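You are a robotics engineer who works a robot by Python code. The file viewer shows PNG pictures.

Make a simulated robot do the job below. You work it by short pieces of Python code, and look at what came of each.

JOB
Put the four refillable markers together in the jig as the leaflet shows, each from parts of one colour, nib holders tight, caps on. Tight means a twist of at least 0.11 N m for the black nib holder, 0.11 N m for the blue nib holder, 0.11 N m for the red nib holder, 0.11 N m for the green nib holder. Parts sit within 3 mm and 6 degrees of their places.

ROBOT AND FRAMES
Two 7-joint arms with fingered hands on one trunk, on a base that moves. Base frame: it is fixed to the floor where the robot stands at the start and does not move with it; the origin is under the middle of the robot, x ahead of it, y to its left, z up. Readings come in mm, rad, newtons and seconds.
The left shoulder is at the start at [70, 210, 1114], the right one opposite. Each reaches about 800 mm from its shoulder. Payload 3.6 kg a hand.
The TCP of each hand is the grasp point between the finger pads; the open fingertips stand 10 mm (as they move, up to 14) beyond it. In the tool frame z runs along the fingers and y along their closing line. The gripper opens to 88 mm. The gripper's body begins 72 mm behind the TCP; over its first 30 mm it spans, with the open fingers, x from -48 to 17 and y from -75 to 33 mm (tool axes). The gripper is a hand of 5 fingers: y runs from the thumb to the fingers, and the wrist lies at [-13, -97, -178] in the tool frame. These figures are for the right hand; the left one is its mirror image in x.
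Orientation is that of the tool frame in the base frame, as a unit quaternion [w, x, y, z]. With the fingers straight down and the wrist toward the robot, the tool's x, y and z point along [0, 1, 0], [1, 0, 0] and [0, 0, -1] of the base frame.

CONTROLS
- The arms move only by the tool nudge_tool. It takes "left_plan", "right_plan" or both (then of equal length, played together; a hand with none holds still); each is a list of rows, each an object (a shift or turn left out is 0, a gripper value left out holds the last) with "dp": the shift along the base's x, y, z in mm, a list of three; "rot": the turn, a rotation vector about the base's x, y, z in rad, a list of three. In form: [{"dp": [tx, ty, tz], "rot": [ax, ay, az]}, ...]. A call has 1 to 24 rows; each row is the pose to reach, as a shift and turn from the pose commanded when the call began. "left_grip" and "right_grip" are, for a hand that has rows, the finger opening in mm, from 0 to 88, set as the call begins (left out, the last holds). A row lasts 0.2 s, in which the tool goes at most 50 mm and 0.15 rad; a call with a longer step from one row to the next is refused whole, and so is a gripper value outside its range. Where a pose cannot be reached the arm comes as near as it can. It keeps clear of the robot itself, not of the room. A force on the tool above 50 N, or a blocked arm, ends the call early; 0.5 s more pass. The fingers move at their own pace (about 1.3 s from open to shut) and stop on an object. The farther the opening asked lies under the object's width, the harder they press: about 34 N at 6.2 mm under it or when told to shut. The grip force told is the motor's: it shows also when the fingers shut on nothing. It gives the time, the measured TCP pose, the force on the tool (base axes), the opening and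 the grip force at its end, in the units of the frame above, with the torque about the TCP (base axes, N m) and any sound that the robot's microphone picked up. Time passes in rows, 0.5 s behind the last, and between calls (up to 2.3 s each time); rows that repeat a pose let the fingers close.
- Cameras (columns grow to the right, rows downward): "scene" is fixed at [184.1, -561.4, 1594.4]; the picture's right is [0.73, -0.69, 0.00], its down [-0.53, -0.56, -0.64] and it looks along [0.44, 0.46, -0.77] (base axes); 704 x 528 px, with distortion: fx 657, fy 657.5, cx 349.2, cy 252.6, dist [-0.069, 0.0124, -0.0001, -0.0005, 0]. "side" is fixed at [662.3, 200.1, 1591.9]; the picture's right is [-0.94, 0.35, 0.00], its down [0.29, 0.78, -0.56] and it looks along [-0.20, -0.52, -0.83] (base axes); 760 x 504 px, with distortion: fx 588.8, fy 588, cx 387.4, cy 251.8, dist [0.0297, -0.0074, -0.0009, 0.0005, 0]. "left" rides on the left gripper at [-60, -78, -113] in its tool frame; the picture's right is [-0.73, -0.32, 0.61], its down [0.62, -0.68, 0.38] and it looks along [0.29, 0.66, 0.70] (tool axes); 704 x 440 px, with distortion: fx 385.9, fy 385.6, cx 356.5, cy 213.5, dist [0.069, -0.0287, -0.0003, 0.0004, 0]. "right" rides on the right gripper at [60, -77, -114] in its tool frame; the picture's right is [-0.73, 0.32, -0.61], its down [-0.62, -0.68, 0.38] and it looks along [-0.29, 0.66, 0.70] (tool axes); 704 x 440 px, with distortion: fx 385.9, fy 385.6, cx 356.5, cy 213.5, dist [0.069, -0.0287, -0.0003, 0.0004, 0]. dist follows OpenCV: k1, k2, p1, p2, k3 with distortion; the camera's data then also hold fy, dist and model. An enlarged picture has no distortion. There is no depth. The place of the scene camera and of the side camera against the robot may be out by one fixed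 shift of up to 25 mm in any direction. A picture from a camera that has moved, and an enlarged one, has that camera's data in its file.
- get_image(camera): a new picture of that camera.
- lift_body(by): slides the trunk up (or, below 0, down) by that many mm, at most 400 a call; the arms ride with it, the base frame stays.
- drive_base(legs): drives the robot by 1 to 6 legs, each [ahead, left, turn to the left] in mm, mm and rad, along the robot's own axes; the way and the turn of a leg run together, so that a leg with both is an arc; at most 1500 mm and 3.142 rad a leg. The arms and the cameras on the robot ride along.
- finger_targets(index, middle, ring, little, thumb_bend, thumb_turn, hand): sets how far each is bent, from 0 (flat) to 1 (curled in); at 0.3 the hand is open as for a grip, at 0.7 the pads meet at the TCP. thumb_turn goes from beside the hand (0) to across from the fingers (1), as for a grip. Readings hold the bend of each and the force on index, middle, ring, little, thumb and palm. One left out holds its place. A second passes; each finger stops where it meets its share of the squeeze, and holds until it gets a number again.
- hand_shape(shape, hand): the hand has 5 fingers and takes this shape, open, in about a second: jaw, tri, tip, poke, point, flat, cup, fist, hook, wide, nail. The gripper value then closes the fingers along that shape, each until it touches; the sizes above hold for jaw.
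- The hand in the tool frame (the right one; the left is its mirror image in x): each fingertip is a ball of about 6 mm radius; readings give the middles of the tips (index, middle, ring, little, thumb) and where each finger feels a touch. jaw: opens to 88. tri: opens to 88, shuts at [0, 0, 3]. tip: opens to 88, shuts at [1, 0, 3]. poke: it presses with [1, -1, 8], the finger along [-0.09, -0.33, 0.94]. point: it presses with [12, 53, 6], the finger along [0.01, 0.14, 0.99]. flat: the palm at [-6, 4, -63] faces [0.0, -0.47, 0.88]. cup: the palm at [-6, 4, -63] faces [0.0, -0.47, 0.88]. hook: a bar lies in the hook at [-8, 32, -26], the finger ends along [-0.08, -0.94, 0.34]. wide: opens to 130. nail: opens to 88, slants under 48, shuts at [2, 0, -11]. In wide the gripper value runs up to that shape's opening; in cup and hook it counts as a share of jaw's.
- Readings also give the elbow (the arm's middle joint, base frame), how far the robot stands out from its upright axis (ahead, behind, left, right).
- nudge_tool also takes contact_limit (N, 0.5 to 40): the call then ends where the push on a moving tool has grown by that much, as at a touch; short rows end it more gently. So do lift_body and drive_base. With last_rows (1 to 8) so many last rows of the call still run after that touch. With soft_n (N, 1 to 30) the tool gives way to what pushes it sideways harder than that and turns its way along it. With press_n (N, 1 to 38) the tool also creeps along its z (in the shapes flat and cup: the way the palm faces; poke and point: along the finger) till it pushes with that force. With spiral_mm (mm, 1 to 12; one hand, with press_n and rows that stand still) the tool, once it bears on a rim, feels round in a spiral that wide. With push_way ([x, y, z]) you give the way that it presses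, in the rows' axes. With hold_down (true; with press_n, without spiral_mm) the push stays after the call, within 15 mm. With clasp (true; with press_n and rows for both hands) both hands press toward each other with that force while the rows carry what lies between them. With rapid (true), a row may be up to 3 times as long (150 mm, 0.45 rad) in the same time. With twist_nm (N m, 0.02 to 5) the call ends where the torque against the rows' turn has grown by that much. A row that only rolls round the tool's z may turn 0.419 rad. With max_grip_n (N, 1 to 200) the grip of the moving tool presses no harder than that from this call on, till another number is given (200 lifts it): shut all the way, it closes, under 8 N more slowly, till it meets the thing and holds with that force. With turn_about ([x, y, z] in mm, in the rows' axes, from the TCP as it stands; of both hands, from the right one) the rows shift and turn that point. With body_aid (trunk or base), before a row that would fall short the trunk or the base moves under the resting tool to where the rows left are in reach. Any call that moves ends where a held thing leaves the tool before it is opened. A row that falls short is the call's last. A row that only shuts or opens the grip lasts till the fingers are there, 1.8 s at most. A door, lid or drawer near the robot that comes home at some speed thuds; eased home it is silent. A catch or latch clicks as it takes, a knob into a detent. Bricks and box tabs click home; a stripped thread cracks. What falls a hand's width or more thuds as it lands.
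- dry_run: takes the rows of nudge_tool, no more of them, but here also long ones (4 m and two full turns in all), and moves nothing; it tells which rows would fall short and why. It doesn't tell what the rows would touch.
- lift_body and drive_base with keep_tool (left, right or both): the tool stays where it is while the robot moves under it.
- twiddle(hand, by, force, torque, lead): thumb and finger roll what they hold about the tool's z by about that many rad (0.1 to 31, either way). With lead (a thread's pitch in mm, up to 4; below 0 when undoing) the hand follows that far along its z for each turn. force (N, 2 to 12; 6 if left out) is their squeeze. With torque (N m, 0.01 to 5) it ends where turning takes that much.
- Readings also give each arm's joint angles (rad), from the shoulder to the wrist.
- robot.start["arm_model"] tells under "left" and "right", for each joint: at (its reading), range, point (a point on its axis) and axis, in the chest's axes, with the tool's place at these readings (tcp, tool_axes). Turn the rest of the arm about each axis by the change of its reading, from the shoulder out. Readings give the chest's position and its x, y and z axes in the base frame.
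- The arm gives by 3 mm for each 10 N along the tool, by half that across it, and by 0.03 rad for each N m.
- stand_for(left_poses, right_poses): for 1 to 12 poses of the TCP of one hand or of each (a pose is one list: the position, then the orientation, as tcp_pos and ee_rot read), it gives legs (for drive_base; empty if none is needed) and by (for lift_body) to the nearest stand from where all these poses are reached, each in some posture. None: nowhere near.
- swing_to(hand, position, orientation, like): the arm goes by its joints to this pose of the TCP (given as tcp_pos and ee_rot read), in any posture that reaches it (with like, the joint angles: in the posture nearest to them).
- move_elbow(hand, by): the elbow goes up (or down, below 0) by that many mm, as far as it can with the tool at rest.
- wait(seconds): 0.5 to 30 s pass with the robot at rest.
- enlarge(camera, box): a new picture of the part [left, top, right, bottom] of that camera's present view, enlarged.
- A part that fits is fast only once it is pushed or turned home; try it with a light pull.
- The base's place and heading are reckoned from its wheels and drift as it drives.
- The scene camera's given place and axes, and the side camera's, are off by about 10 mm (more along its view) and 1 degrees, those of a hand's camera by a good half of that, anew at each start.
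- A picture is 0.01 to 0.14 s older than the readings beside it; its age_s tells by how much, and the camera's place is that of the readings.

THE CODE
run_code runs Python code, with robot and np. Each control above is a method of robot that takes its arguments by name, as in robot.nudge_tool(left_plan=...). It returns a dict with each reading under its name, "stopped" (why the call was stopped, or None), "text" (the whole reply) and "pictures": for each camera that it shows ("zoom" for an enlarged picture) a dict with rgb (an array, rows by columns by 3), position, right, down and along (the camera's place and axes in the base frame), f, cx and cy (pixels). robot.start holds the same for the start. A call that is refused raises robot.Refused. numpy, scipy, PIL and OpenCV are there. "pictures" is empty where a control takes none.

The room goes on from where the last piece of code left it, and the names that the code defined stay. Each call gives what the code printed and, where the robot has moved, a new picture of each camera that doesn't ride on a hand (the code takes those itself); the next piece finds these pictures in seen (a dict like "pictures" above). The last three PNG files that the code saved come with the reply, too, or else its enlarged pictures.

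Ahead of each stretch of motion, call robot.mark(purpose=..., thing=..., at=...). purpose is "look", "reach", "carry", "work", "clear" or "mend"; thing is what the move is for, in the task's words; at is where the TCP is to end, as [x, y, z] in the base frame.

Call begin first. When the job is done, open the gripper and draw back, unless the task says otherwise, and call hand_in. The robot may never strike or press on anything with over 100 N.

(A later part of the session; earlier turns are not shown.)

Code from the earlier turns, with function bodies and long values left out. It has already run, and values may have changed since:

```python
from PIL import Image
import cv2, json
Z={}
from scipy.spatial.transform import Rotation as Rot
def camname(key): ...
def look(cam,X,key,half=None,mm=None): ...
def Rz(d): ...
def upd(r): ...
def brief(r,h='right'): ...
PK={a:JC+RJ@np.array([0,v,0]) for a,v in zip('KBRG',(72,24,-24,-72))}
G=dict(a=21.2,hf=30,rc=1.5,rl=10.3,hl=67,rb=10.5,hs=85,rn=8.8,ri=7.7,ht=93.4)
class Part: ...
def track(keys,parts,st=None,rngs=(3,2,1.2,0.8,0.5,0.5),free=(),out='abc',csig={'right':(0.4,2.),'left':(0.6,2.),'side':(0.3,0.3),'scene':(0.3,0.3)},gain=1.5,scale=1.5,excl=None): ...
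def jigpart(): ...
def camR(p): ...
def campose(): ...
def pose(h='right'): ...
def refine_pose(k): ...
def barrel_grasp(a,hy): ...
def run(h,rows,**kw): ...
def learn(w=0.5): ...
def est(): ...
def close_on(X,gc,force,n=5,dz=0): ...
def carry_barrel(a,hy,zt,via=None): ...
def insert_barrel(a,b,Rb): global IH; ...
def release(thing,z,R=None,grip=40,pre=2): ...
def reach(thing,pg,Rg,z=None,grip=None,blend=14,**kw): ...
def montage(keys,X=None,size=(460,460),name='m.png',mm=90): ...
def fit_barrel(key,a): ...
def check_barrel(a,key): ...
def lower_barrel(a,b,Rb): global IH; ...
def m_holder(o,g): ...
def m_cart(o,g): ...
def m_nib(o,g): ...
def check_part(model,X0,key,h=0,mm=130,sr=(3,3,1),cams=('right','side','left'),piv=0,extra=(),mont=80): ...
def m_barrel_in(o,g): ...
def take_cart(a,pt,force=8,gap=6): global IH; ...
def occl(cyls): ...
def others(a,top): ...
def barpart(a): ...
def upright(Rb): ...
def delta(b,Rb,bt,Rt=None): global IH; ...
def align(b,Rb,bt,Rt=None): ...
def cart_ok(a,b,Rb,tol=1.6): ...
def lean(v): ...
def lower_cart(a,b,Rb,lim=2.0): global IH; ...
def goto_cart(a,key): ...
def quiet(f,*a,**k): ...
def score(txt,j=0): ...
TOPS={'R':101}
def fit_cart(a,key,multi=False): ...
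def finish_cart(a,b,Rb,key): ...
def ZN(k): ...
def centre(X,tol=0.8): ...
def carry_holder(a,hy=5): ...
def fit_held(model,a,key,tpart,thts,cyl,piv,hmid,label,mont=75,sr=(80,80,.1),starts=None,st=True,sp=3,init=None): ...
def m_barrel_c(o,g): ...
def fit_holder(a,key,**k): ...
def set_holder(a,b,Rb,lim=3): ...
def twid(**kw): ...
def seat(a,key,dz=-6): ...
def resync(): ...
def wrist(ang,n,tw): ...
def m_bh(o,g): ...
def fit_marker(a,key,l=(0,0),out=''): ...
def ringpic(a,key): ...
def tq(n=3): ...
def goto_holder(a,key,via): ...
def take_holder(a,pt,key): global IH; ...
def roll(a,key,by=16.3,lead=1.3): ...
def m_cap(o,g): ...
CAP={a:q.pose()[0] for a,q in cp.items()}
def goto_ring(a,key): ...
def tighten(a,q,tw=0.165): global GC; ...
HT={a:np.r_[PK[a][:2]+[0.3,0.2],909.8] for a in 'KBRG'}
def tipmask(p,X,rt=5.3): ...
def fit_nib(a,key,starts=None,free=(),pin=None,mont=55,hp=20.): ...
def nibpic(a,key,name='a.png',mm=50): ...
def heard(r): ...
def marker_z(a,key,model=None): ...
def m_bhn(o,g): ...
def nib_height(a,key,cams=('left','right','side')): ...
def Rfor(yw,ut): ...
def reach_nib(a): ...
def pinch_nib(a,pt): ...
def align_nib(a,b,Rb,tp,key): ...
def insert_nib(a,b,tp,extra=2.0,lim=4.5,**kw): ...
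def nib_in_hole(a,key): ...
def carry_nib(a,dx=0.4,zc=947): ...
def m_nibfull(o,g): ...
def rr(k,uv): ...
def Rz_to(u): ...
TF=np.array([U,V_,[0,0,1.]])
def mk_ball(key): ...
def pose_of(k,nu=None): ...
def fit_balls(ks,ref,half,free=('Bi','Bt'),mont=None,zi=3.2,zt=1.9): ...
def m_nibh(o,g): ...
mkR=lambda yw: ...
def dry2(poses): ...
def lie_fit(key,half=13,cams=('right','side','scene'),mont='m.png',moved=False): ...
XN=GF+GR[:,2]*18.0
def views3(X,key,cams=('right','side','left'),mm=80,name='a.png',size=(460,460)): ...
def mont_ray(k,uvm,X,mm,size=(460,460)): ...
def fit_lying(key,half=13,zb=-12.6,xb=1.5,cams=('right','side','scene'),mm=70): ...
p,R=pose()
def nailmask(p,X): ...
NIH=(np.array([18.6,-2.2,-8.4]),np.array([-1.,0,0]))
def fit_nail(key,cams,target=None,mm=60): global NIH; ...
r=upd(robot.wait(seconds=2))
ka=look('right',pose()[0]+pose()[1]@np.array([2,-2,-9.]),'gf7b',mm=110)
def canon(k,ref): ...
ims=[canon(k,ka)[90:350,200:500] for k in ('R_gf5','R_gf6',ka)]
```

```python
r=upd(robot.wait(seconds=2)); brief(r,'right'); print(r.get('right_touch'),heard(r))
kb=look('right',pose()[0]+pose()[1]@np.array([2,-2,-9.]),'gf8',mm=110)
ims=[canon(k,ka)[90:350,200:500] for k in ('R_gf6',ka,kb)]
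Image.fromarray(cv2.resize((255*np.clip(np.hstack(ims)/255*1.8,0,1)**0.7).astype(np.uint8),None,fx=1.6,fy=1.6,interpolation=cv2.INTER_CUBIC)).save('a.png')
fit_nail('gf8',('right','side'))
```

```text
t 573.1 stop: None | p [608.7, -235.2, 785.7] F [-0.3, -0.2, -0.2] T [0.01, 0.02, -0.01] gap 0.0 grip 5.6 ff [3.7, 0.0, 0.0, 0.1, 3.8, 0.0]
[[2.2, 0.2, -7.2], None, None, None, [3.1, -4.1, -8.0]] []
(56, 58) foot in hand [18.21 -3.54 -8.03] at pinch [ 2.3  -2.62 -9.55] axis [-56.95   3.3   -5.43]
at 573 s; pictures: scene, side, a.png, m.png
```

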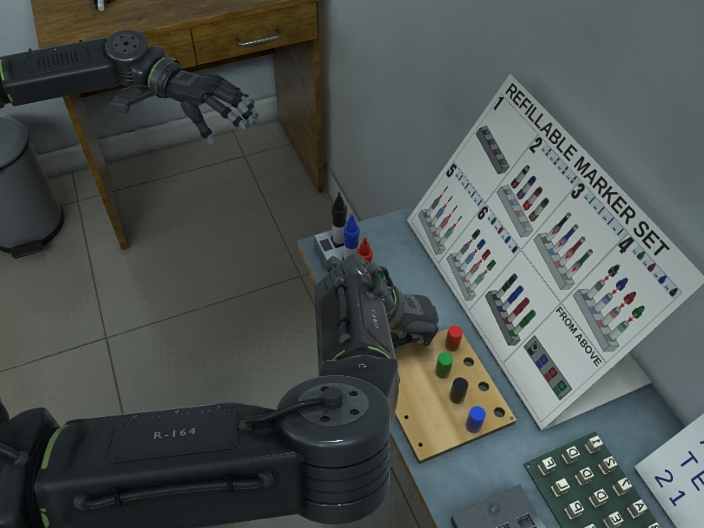

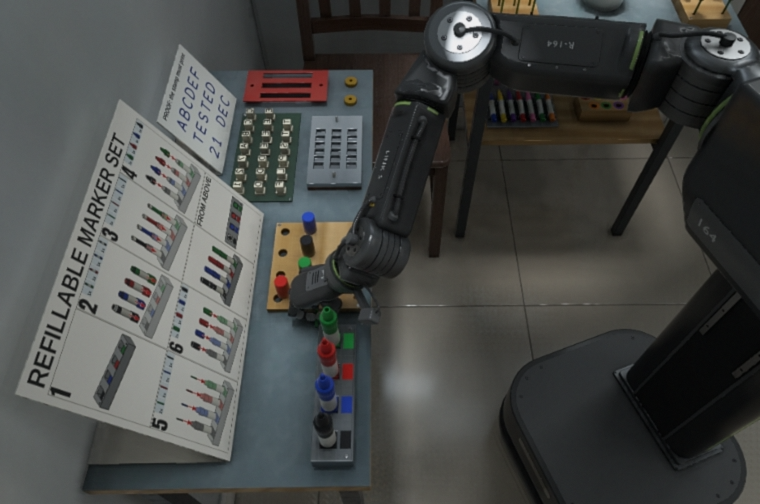

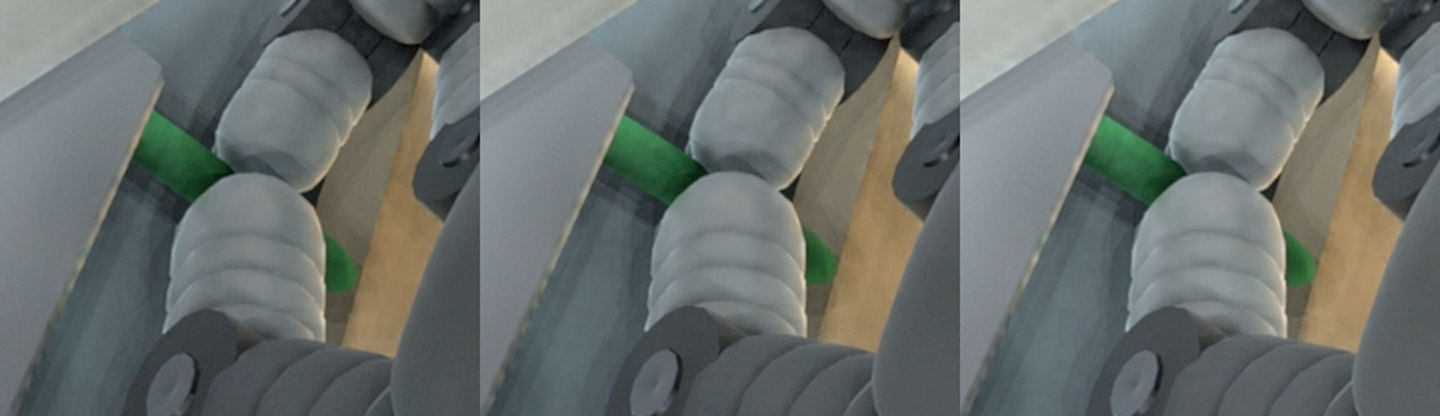

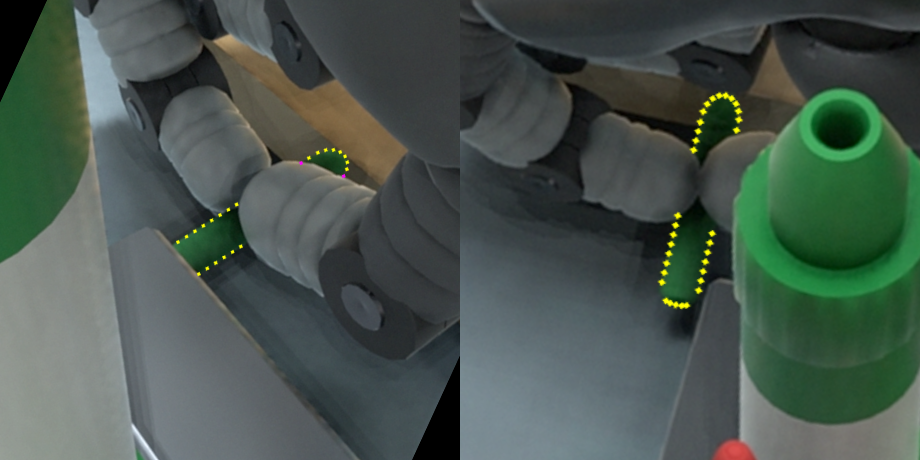

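```python
p,R=est(); uw=R@NIH[1]; Rup=Rz_to(uw).T@R; wd=TF@(-Rup[:,2]); Ri=Rz(190-np.degrees(np.arctan2(wd[1],wd[0])))@Rup; print('wrist dir',TF@(-Ri[:,2]),'nib',Ri@NIH[1])
pi_=HT['G']+[0,0,7]-Ri@NIH[0]; print(TF@pi_)
rv=Rot.from_matrix(Ri@R.T).as_rotvec(); n=17; print(np.linalg.norm(rv))
w=np.minimum(1,np.minimum(np.arange(1,n+1)+.6,np.arange(n,0,-1)+.6)/2.6); tt=np.cumsum(w)/w.sum(); print(np.diff(np.r_[0,tt]).max()*np.linalg.norm(rv))
P0=TF@p; P1=TF@pi_; pts=[P0+[0,0,8],P0+[0,-1,26],P0+[0,-3,52]]; rots=[0,0,0]
for t in tt:
    z=np.interp(t,[0,.12,.25,.45,.8,1],[P0[2]+70,890,918,938,942,P1[2]+5]); s=np.clip((t-.45)/.55,0,1); s=s*s*(3-2*s)
    pts.append(np.r_[(P0[:2]+[0,-5])*(1-s)+P1[:2]*s,z]); rots.append(t)
pts+= [P1+[0,0,2],P1]; rots+=[1,1]
rows=[{'dp':(TF.T@x-p).tolist(),'rot':(rv*t).tolist()} for x,t in zip(pts,rots)]
HB=[]
def cap_(a,b,r0,r1):
    for t in np.linspace(0,1,6): HB.append((np.array(a)+(np.array(b)-np.array(a))*t,r0+(r1-r0)*t))
cap_([2.5,4.5,-12.8],[1,20,-14],6,7.5); cap_([1,20,-14],[2,36,-27],7.5,9); cap_([2,36,-27],[6,25,-65],9,13); cap_([2.3,-8.6,-13.3],[0,-28,-18],6.8,9.5); cap_([0,-28,-18],[3,-38,-48],9.5,12); cap_([3,-38,-48],[4,-40,-90],13,17)
for x in(-9,-23,-38): cap_([x,22,-32],[x,20,-65],9,12); cap_([x,22,-32],[x,0,-31],8,8)
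cap_([0,10,-75],[-5,-50,-120],20,25); cap_([-30,10,-75],[-25,-50,-120],20,25); cap_([-13,-65,-135],[-13,-150,-240],38,45); cap_([60,-77,-114],[30,-90,-150],22,15); cap_(NIH[0],NIH[0]+NIH[1]*29,2.5,2.5)
HC=np.array([c for c,r in HB]); HR=np.array([r for c,r in HB])
def obst(tops={'K':921.5,'B':921.5,'R':921.5,'G':910},caps='RGKB'):
    O=[]
    for a in 'KBRG': O+=[(a,PK[a][:2],11.7,890),(a,PK[a][:2],8,905),(a,PK[a][:2],5.5,910),(a,PK[a][:2],2.5,tops[a])]
    return O+[('cap'+a,CAP[a][:2],11,831) for a in caps]
def clearance(p,R,O):
    X=p+HC@R.T; best=(1e9,)
    for nm,c,r,top in O:
        d=np.hypot(np.maximum(np.linalg.norm(X[:,:2]-c,axis=1)-r,0),np.maximum(X[:,2]-top,0))-HR; i=d.argmin()
        if d[i]<best[0]: best=(round(d[i],1),nm,HC[i].round(0).tolist())
    return best
for w_ in rows: print((TF@(p+w_['dp'])).round(0),clearance(p+w_['dp'],Rot.from_rotvec(w_['rot']).as_matrix()@R,obst()))
print('inserted',clearance(pi_-[0,0,17],Ri,[o for o in obst() if o[0]!='G']))
print(robot.dry_run(right_plan=rows)['text'])
```

```text
wrist dir [-0.98 -0.17  0.09] nib [ 0. -0.  1.]
[631.17  44.73 934.34]
2.1261394147484736
0.13099437152478766
[653.  -8. 794.] (np.float64(10.4), 'capR', [-38.0, 22.0, -39.0])
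[653.  -9. 812.] (np.float64(14.4), 'capR', [-38.0, 22.0, -32.0])
[653. -11. 838.] (np.float64(22.4), 'G', [3.0, -38.0, -56.0])
[653. -13. 867.] (np.float64(29.6), 'G', [18.0, -4.0, -8.0])
[653. -13. 884.] (np.float64(28.4), 'G', [18.0, -4.0, -8.0])
[653. -13. 899.] (np.float64(30.2), 'G', [18.0, -4.0, -8.0])
[653. -13. 912.] (np.float64(32.2), 'G', [18.0, -4.0, -8.0])
[653. -13. 921.] (np.float64(34.8), 'G', [18.0, -4.0, -8.0])
[653. -13. 928.] (np.float64(37.1), 'G', [18.0, -4.0, -8.0])
[653. -13. 934.] (np.float64(39.6), 'G', [18.0, -4.0, -8.0])
[652. -13. 938.] (np.float64(41.6), 'G', [18.0, -4.0, -8.0])
[651. -10. 939.] (np.float64(39.3), 'G', [18.0, -4.0, -8.0])
[649.  -3. 940.] (np.float64(34.4), 'G', [18.0, -4.0, -8.0])
[646.   5. 940.] (np.float64(28.1), 'G', [18.0, -4.0, -8.0])
[642.  14. 941.] (np.float64(21.7), 'G', [18.0, -4.0, -8.0])
[639.  24. 942.] (np.float64(16.7), 'G', [18.0, -4.0, -8.0])
[636.  33. 941.] (np.float64(13.5), 'G', [18.0, -4.0, -8.0])
[633.  40. 941.] (np.float64(11.7), 'G', [18.0, -4.0, -8.0])
[631.  44. 940.] (np.float64(10.1), 'G', [18.0, -4.0, -8.0])
[631.  45. 939.] (np.float64(9.3), 'G', [18.0, -4.0, -8.0])
[631.  45. 936.] (np.float64(6.3), 'G', [18.0, -4.0, -8.0])
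[631.  45. 934.] (np.float64(4.3), 'G', [18.0, -4.0, -8.0])
inserted (np.float64(13.3), 'R', [2.0, 30.0, -22.0])
every row is in reach
right fingertips at the last pose, as now bent (base frame): [[597.0, -171.0, 932.0], [560.0, -171.0, 946.0], [555.0, -174.0, 960.0], [552.0, -175.0, 970.0], [593.0, -183.0, 933.0]]
at 573 s; pictures: scene, side
```

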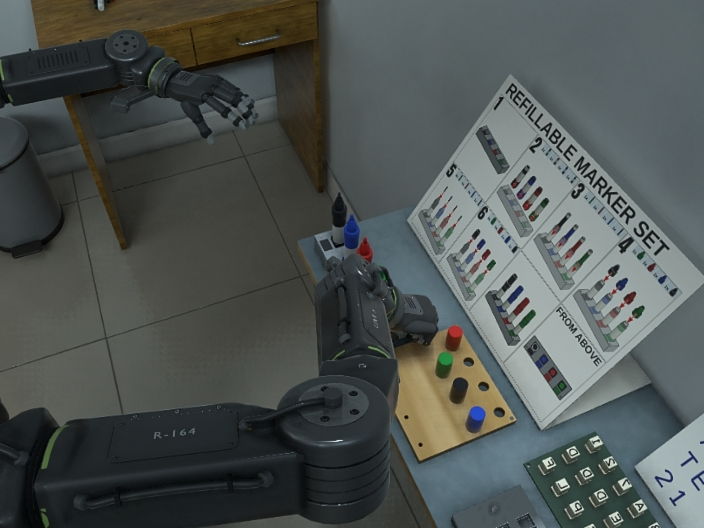

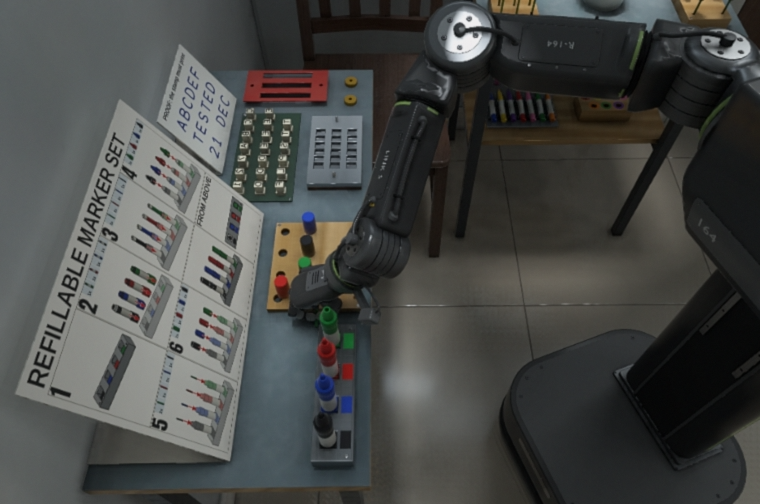

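```python
robot.mark(purpose='carry',thing='green nib',at=(pi_+[0,0,2]).tolist())
r=run('right',rows[:-1]); print(r.get('right_touch'),heard(r),r['right_joint angles'])
if r['right_finger forces'][0]>1: b,Rb,tp=fit_nail('gf9',('right','left','side'),target='G')
```

```text
t 577.7 stop: None | p [607.0, -176.7, 936.9] F [-0.7, 0.6, 0.3] T [-0.01, -0.04, 0.01] gap 0.0 grip 4.5 ff [3.6, 0.0, 0.0, 0.0, 4.0, 0.1]
[[2.8, 0.4, -5.7], None, None, None, [0.2, -4.1, -5.7]] [] [1.651, 0.967, -2.164, 1.998, -0.752, -0.735, 0.831]
(64, 82) foot in hand [18.18 -3.04 -6.33] at pinch [ 2.3  -2.45 -8.2 ] axis [-56.87   2.13  -6.7 ]
    (296, 317) foot - hole [ 1.52 -1.01 11.04] lean [-1.62 -0.89]
   true-cmd [-0.01 -2.18  1.87] [-1.11 -6.62 -4.7 ]
at 578 s; pictures: scene, side, m.png
```

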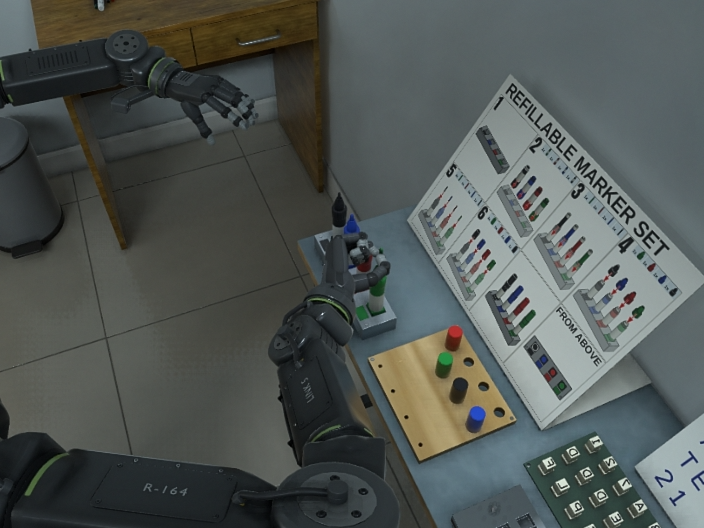

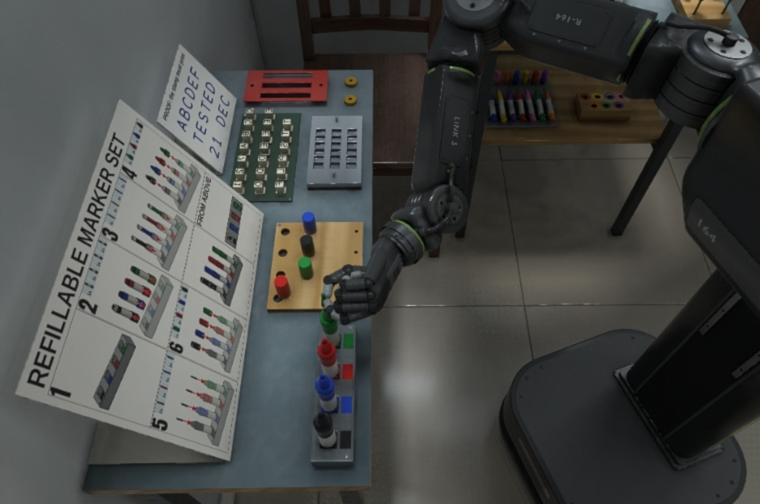

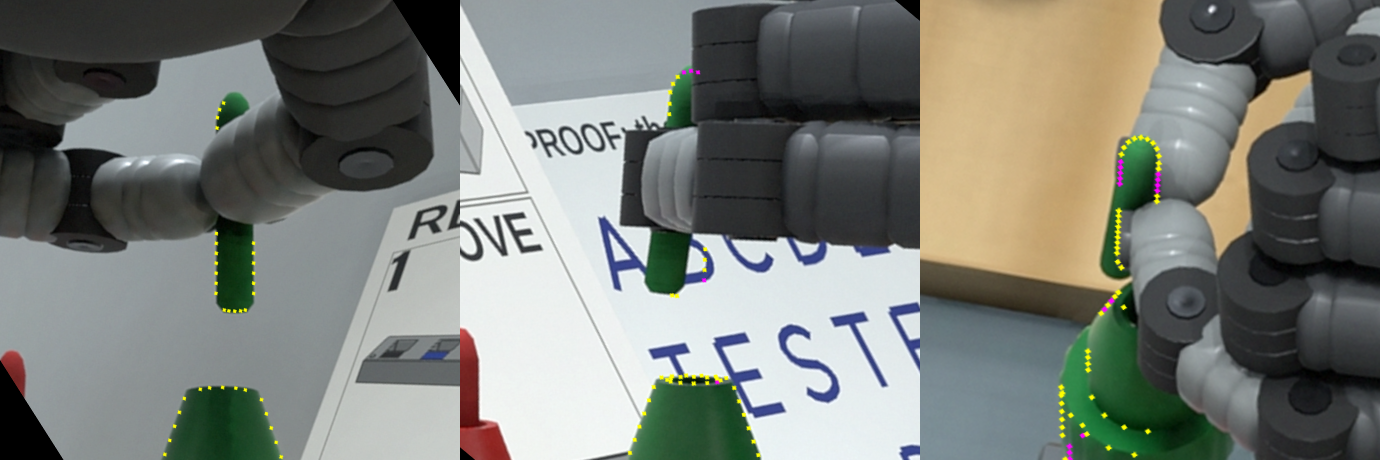

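```python
u=np.array([-56.,2,-12.5]); u/=np.linalg.norm(u); NIH=(np.array([2.3,-2.4,-7.4])-16*u,u)
b,Rb,tp=fit_nail('gf9',('right','left','side'),target='G')
```

```text
(105, 113) foot in hand [17.6  -1.66 -4.22] at pinch [ 1.91 -1.83 -7.38] axis [-56.17  -0.62 -11.3 ]
    (297, 319) foot - hole [ 3.85 -0.14 11.44] lean [-6.69 -2.66]
   true-cmd [ 0.04 -2.27  1.78] [-1.68 -6.58 -4.99]
at 578 s; pictures: m.png
```

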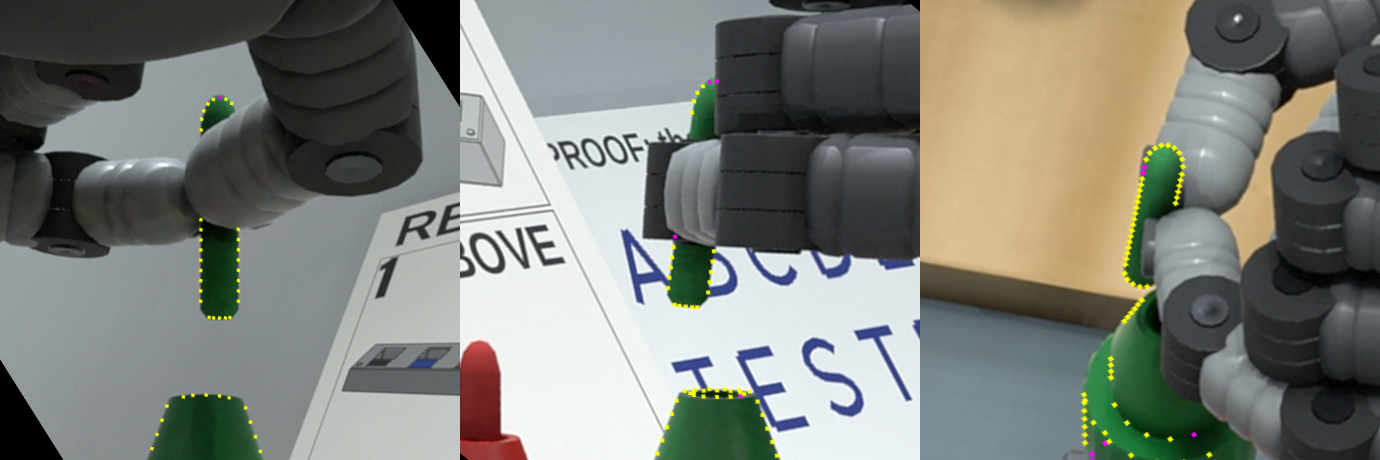

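```python
r=align(b,Rb,tp+[0,0,2.0]); print(r.get('right_touch'),heard(r))
if r['right_finger forces'][0]>1: b,Rb,tp=fit_nail('gf10',('right','left','side'),target='G')
```

```text
t 578.6 stop: None | p [604.8, -177.1, 927.5] F [0.1, 0.2, 0.3] T [-0.01, 0.0, -0.05] gap 0.0 grip 4.9 ff [3.4, 0.0, 0.1, 0.0, 3.8, 0.0]
[[3.0, -0.1, -6.2], None, None, None, [2.1, -4.8, -5.8]] []
(96, 100) foot in hand [17.76 -1.47 -3.77] at pinch [ 2.08 -1.6  -6.97] axis [-56.14  -0.46 -11.46]
    (316, 357) foot - hole [ 0.6  -0.64  1.72] lean [-0.26  0.14]
   true-cmd [ 0.15 -3.1   1.76] [-1.3  -9.17 -3.4 ]
at 579 s; pictures: scene, side, m.png
```

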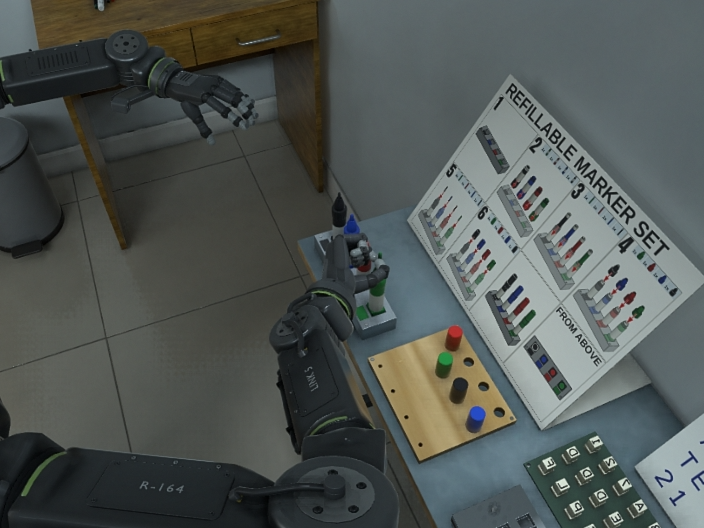

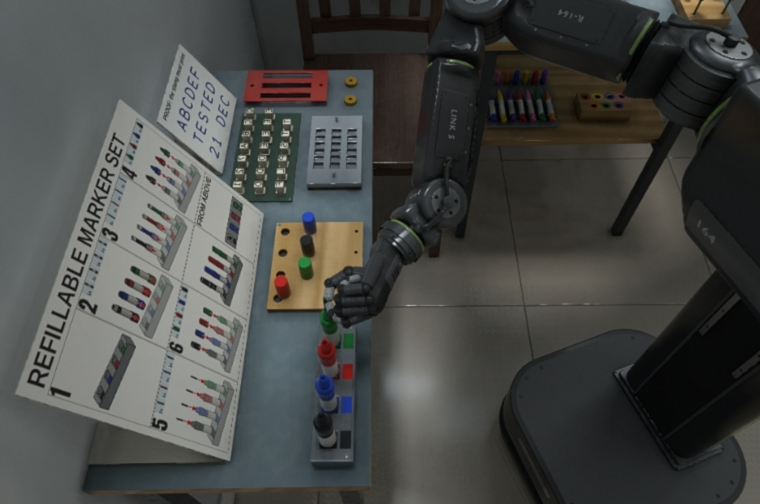

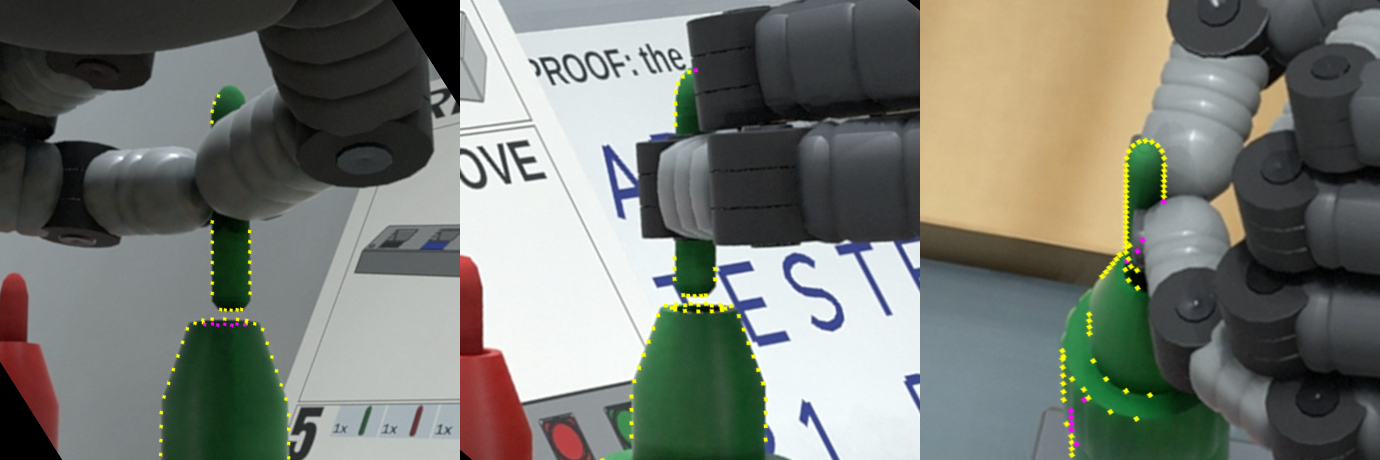

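```python
d=tp-b; p0=pose()[0]; robot.mark(purpose='work',thing='green nib',at=(p0+[d[0],d[1],-11.5]).tolist())
r=run('right',[{'dp':[d[0],d[1],-z]} for z in (0.4,1.3,2.6,4.2,6,8,10,11.5)],contact_limit=2); print(heard(r),pose()[0]-p0,r.get('right_touch'))
ks=views3(HT['G']+[0,0,8],'gf11',mm=60)
```

```text
t 580.6 stop: None | p [604.3, -176.3, 915.0] F [-0.3, 0.2, -0.1] T [0.02, 0.0, -0.01] gap 0.0 grip 5.1 ff [3.4, 0.1, 0.0, 0.1, 3.7, 0.1]
[] [ -0.77   0.8  -14.01] [[2.8, 0.4, -6.1], None, None, None, [2.0, -3.6, -6.2]]
at 581 s; pictures: scene, side, a.png
```

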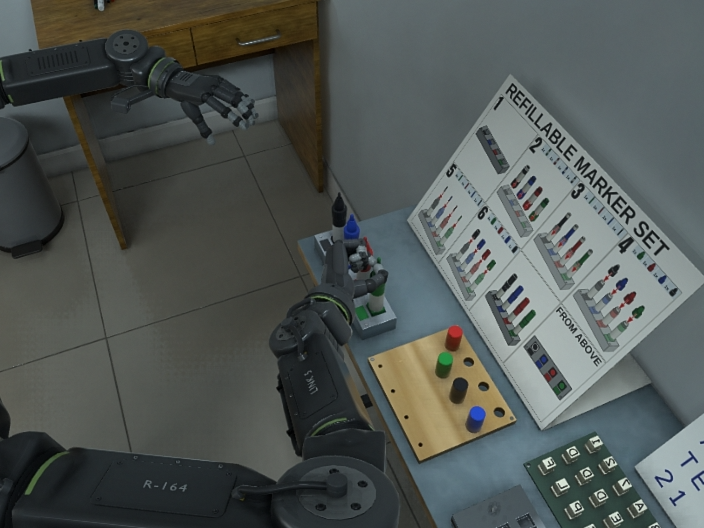

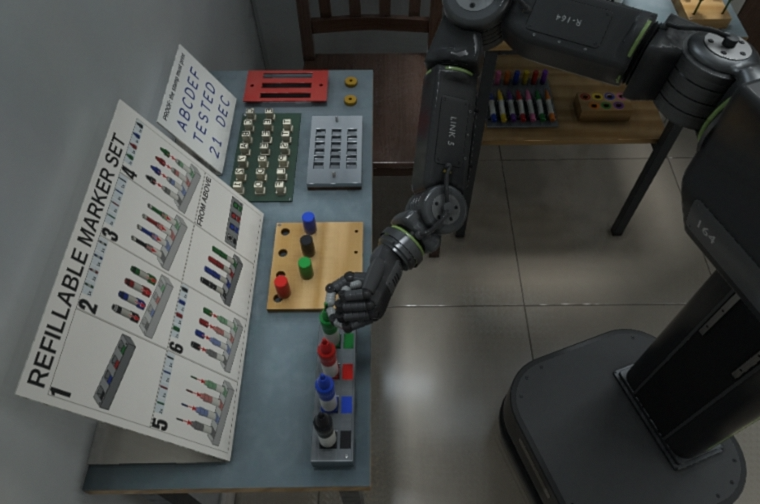

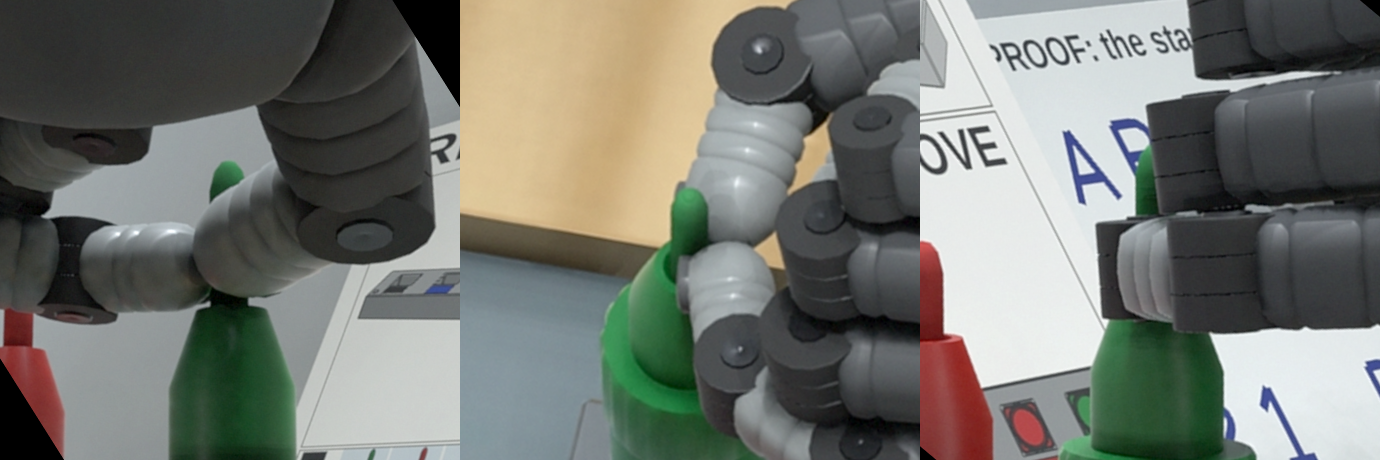

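```python
p0=pose()[0]; robot.mark(purpose='work',thing='green nib',at=(p0+[0,0,3]).tolist())
r=run('right',[{'dp':[0,0,0]},{'dp':[0,0,0]},{'dp':[0,0,1.5]},{'dp':[0,0,3.5]}],right_grip=13); print(heard(r),r['right_fingertips'][0],r['right_fingertips'][4])
def nib_height2(a,key,cams=('right','left','side'),np0=(13,15,11.5,17)):
    X=HT[a]+[0,0,5]; ks=[look(c,X,key,mm=110 if c=='right' else None) for c in cams]+[look('left',X-[0,0,45],key+'w',mm=240)]; best=None; sv=G['NP']
    for n0 in np0:
        G['NP']=n0; q=Part(m_bhn,PK[a]+[0.3,0.2,-23.7],sp=(1,1,.6),sr=(20,20,.1),piv=12); g,t=quiet(track,ks,[q,jigpart()],st=None,out='',excl=occl(others(a,TOPS)),free=['NP'],rngs=(2,1.5,1,.7,.5,.5)); s=score(t)
        if best is None or s[0]>best[0][0]: best=(s,q,g,track.nu,track.ims)
    G['NP']=sv; s,q,g,track.nu,track.ims=best; refine_pose(ks[0]); p,R=pose(); montage(ks[:len(cams)],X,mm=55)
    print('   ',a,s,'nib stands out %.2f'%g['NP'],'foot - pocket',q.pose()[0]-PK[a],'lean',q.pose()[1][:2,2]*57.3,'nib top in hand',R.T@(q.at(122.1+g['NP'])-p)); return q,g['NP']
q,NPg=nib_height2('G','gf12')
```

```text
t 582.5 stop: None | p [605.4, -176.0, 917.1] F [-0.6, -1.0, -0.2] T [0.02, 0.02, -0.02] gap 13.3 grip 0.1 ff [0.0, 0.1, 0.0, 0.0, 0.0, 0.1]
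[] [1.8, 12.4, -11.7] [3.0, -12.8, -11.2]
    G (307, 346) nib stands out 12.30 foot - pocket [  0.3    0.55 -23.74] lean [ 0.09 -0.16] nib top in hand [-1.76 -4.43 -8.38]
at 582 s; pictures: scene, side, m.png
```

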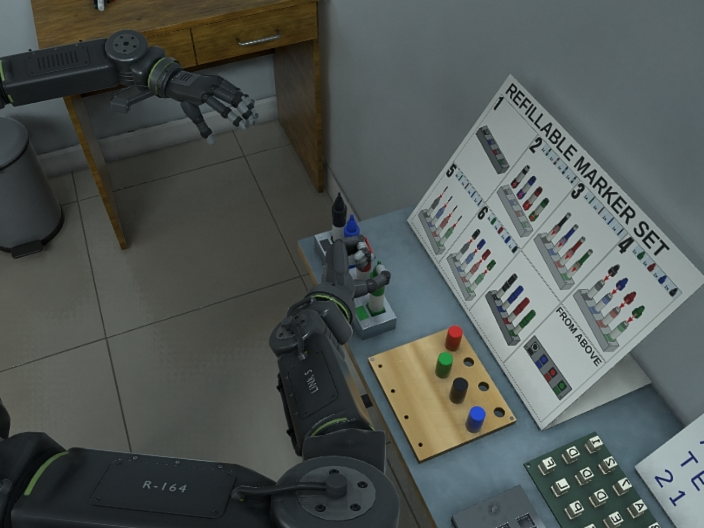

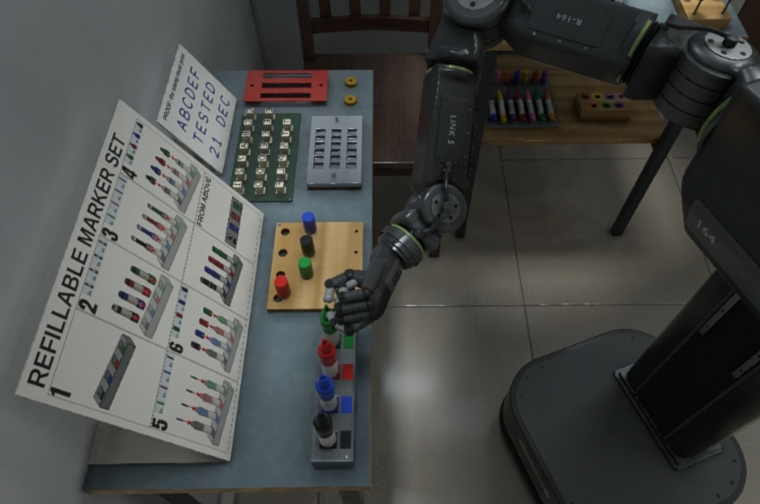

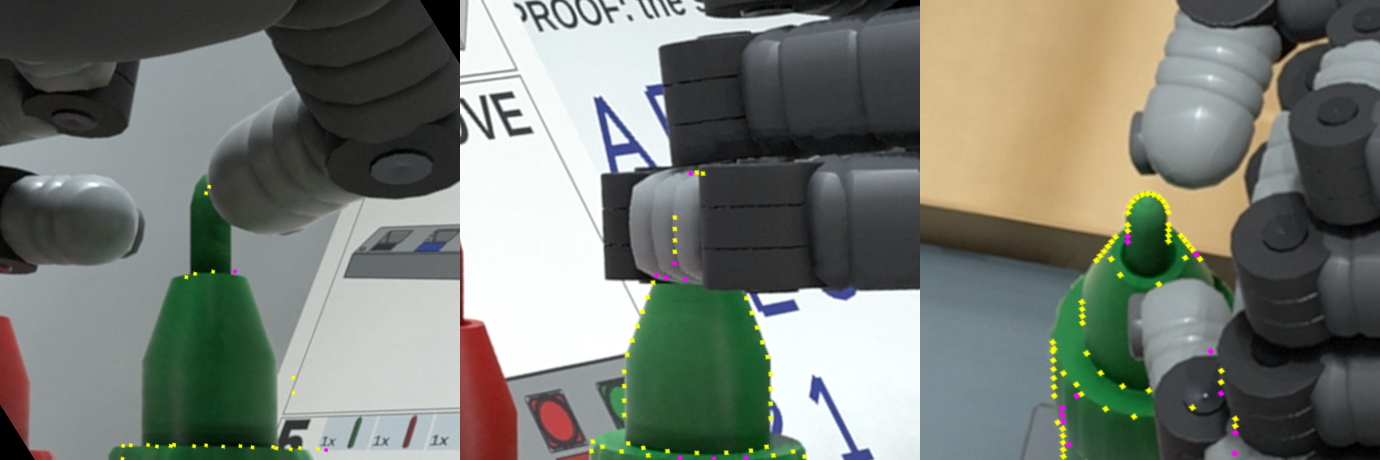

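```python
ks=['R_gf12','L_gf12','si_gf12','L_gf12w']; G['NP']=12.3
q=Part(m_bhn,PK['G']+[0.3,0.2,-23.7],sp=(1,1,.6),sr=(20,20,.1),piv=12)
ex=lambda k,pp,XX,j,ps: occl(others('G',TOPS))(k,pp,XX,j,ps)|((XX[:,2]>909)&(camname(k)=='left'))
g=track(ks,[q,jigpart()],st=None,out='',excl=ex,free=['NP'],rngs=(4,3,2,1.5,1,.7,.5,.5),csig={'right':(1,5.),'left':(.6,2.),'side':(.3,.3),'scene':(.3,.3)}); G['NP']=12.0
refine_pose(ks[0]); p,R=pose(); montage(ks[:3],HT['G']+[0,0,5],mm=55); print('nib top in hand',R.T@(q.at(122.1+g['NP'])-p),'pinch point',R.T@(q.at(122.1+g['NP']-5.5)-p),TF@p)
```

```text
inliers {('R_gf12', 0): '75/79', ('L_gf12', 0): '60/66', ('si_gf12', 0): '95/110', ('si_gf12', 1): '13/14', ('L_gf12w', 0): '105/113', ('L_gf12w', 1): '30/32'}
cam nuis {'left': [-0.3, 0.0, 0.3, -1.2, -0.8, -1.4], 'right': [-0.4, 1.7, -0.4, -5.8, -1.3, -0.4], 'side': [0.0, -0.1, 0.0, 0.1, 0.0, 0.0]}
{'NP': 12.59}
nib top in hand [-1.89 -2.85 -9.04] pinch point [ 3.5  -2.79 -7.96] [630.13  44.84 918.69]
at 582 s; pictures: m.png
```

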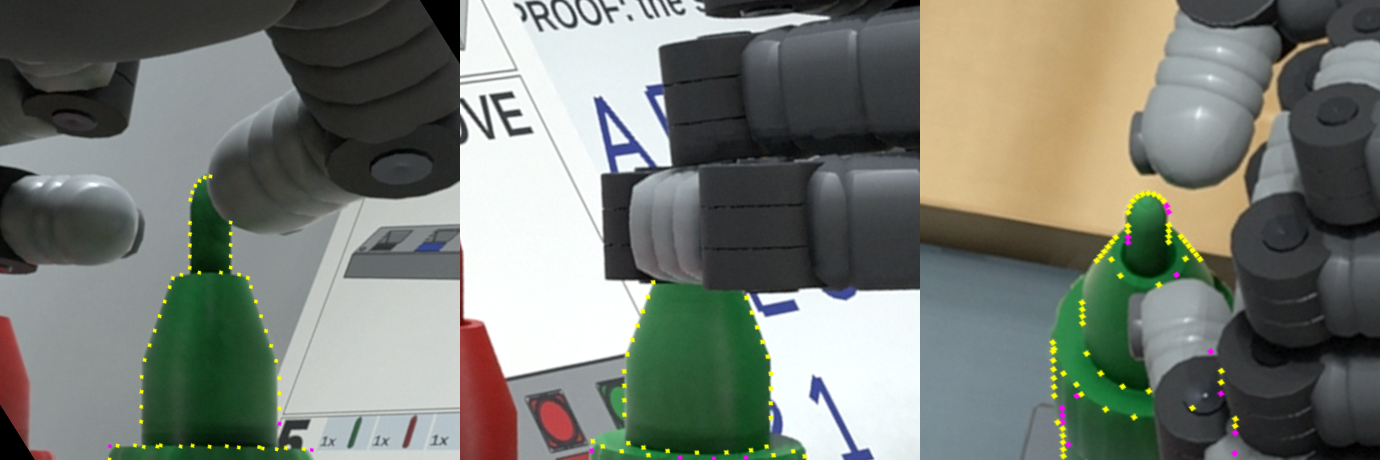

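```python
d=R@(np.array([3.5,-2.8,-8.0])-np.array([2.5,-1.5,-9.6])); print(d)
r=run('right',[{'dp':d.tolist()}]*5,right_grip=0,max_grip_n=6); print(r.get('right_touch'),heard(r))
views3(HT['G']+[0,0,6],'gf13',mm=55,name='b.png')
if min(r['right_finger forces'][0],r['right_finger forces'][4])>2:
    r=run('right',[{'dp':[0,0,-z]} for z in (0.6,1.2,1.8,2.4,3.0,3.6)],contact_limit=4.5); print(r.get('right_touch'),heard(r))
    views3(HT['G']+[0,0,6],'gf14',mm=55)
```

```text
[ 1.09 -1.56 -1.28]
t 584.0 stop: None | p [605.5, -177.2, 915.8] F [-0.6, 0.3, 0.0] T [0.01, -0.02, 0.01] gap 0.2 grip 6.1 ff [5.3, 0.1, 0.0, 0.0, 5.1, 0.0]
[[1.8, -0.6, -6.0], None, None, None, [0.2, -4.0, -6.1]] []
t 585.5 stop: None | p [605.3, -177.0, 914.1] F [-0.1, 0.6, 3.1] T [0.0, 0.05, -0.01] gap 0.2 grip 5.8 ff [5.2, 0.1, 0.0, 0.1, 5.4, 0.1]
[[0.7, 0.4, -7.1], None, None, None, [0.1, -3.9, -6.7]] ['heard: snap']
at 585 s; pictures: scene, side, b.png, a.png
```

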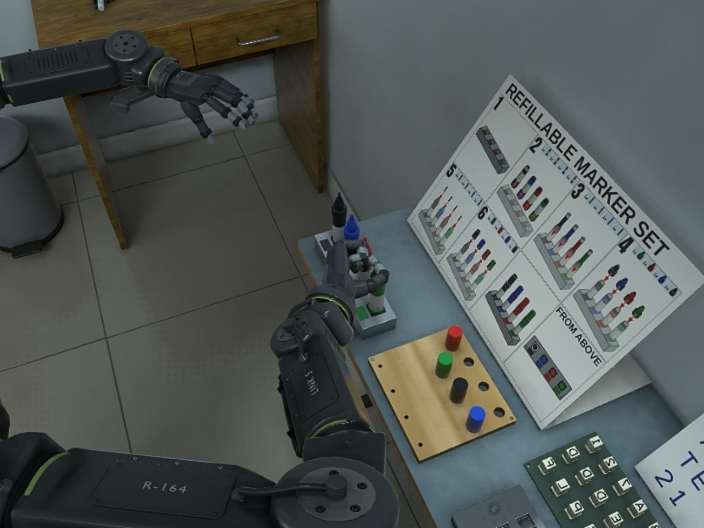

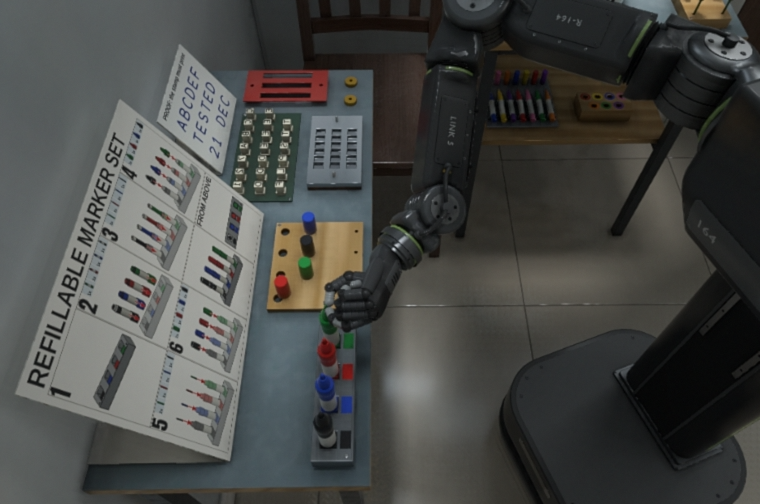

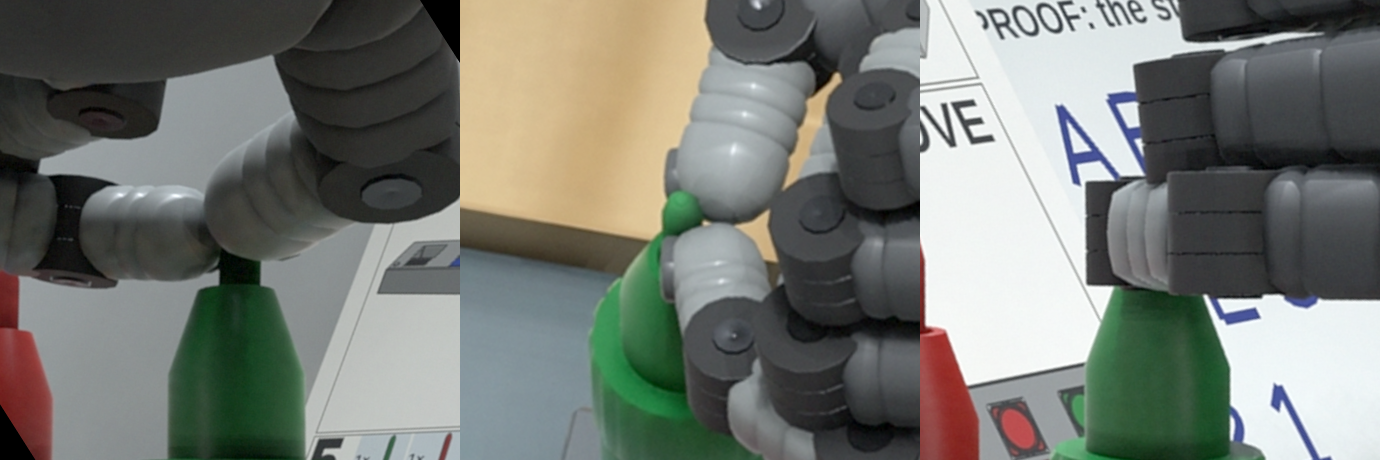

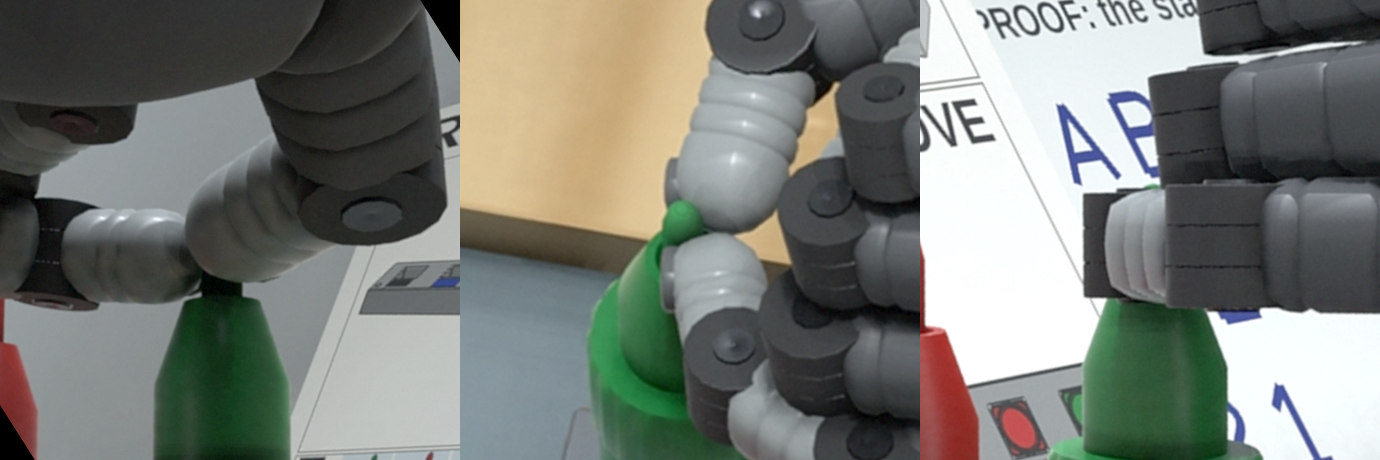

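```python
r=run('right',[{'dp':[0,0,z]} for z in (1.5,3,4.2)]); print(heard(r))
q=marker_z('G','gf15z'); views3(HT['G']+[0,0,6],'gf15',mm=55)
for a in 'KBRG':
    ks=[look(c,CAP[a]+[0,0,19],'capchk'+a) for c in ('scene','side')]
    pt=Part(m_cap,CAP[a],sp=(1.5,1.5,.3),sr=(3,3,1),piv=0); _,t=quiet(track,ks,[pt],st=None,rngs=(2,1.2,.8,.5),out=''); print(a,pt.pose()[0]-CAP[a],score(t))
```

```text
t 586.4 stop: None | p [604.6, -177.9, 917.7] F [-0.2, 0.2, 0.2] T [0.0, 0.02, 0.02] gap 0.2 grip 5.9 ff [5.3, 0.0, 0.0, 0.1, 5.5, 0.0]
[]
    (176, 195) foot - pocket [  0.84   0.57 -20.83] lean [-0.24 -0.34]
K [0.06 0.13 0.1 ] (104, 112)
B [0.14 0.21 0.1 ] (109, 118)
R [ 0.03 -0.01  0.12] (112, 118)
G [-0.02  0.08  0.12] (110, 118)
at 586 s; pictures: scene, side, a.png
```

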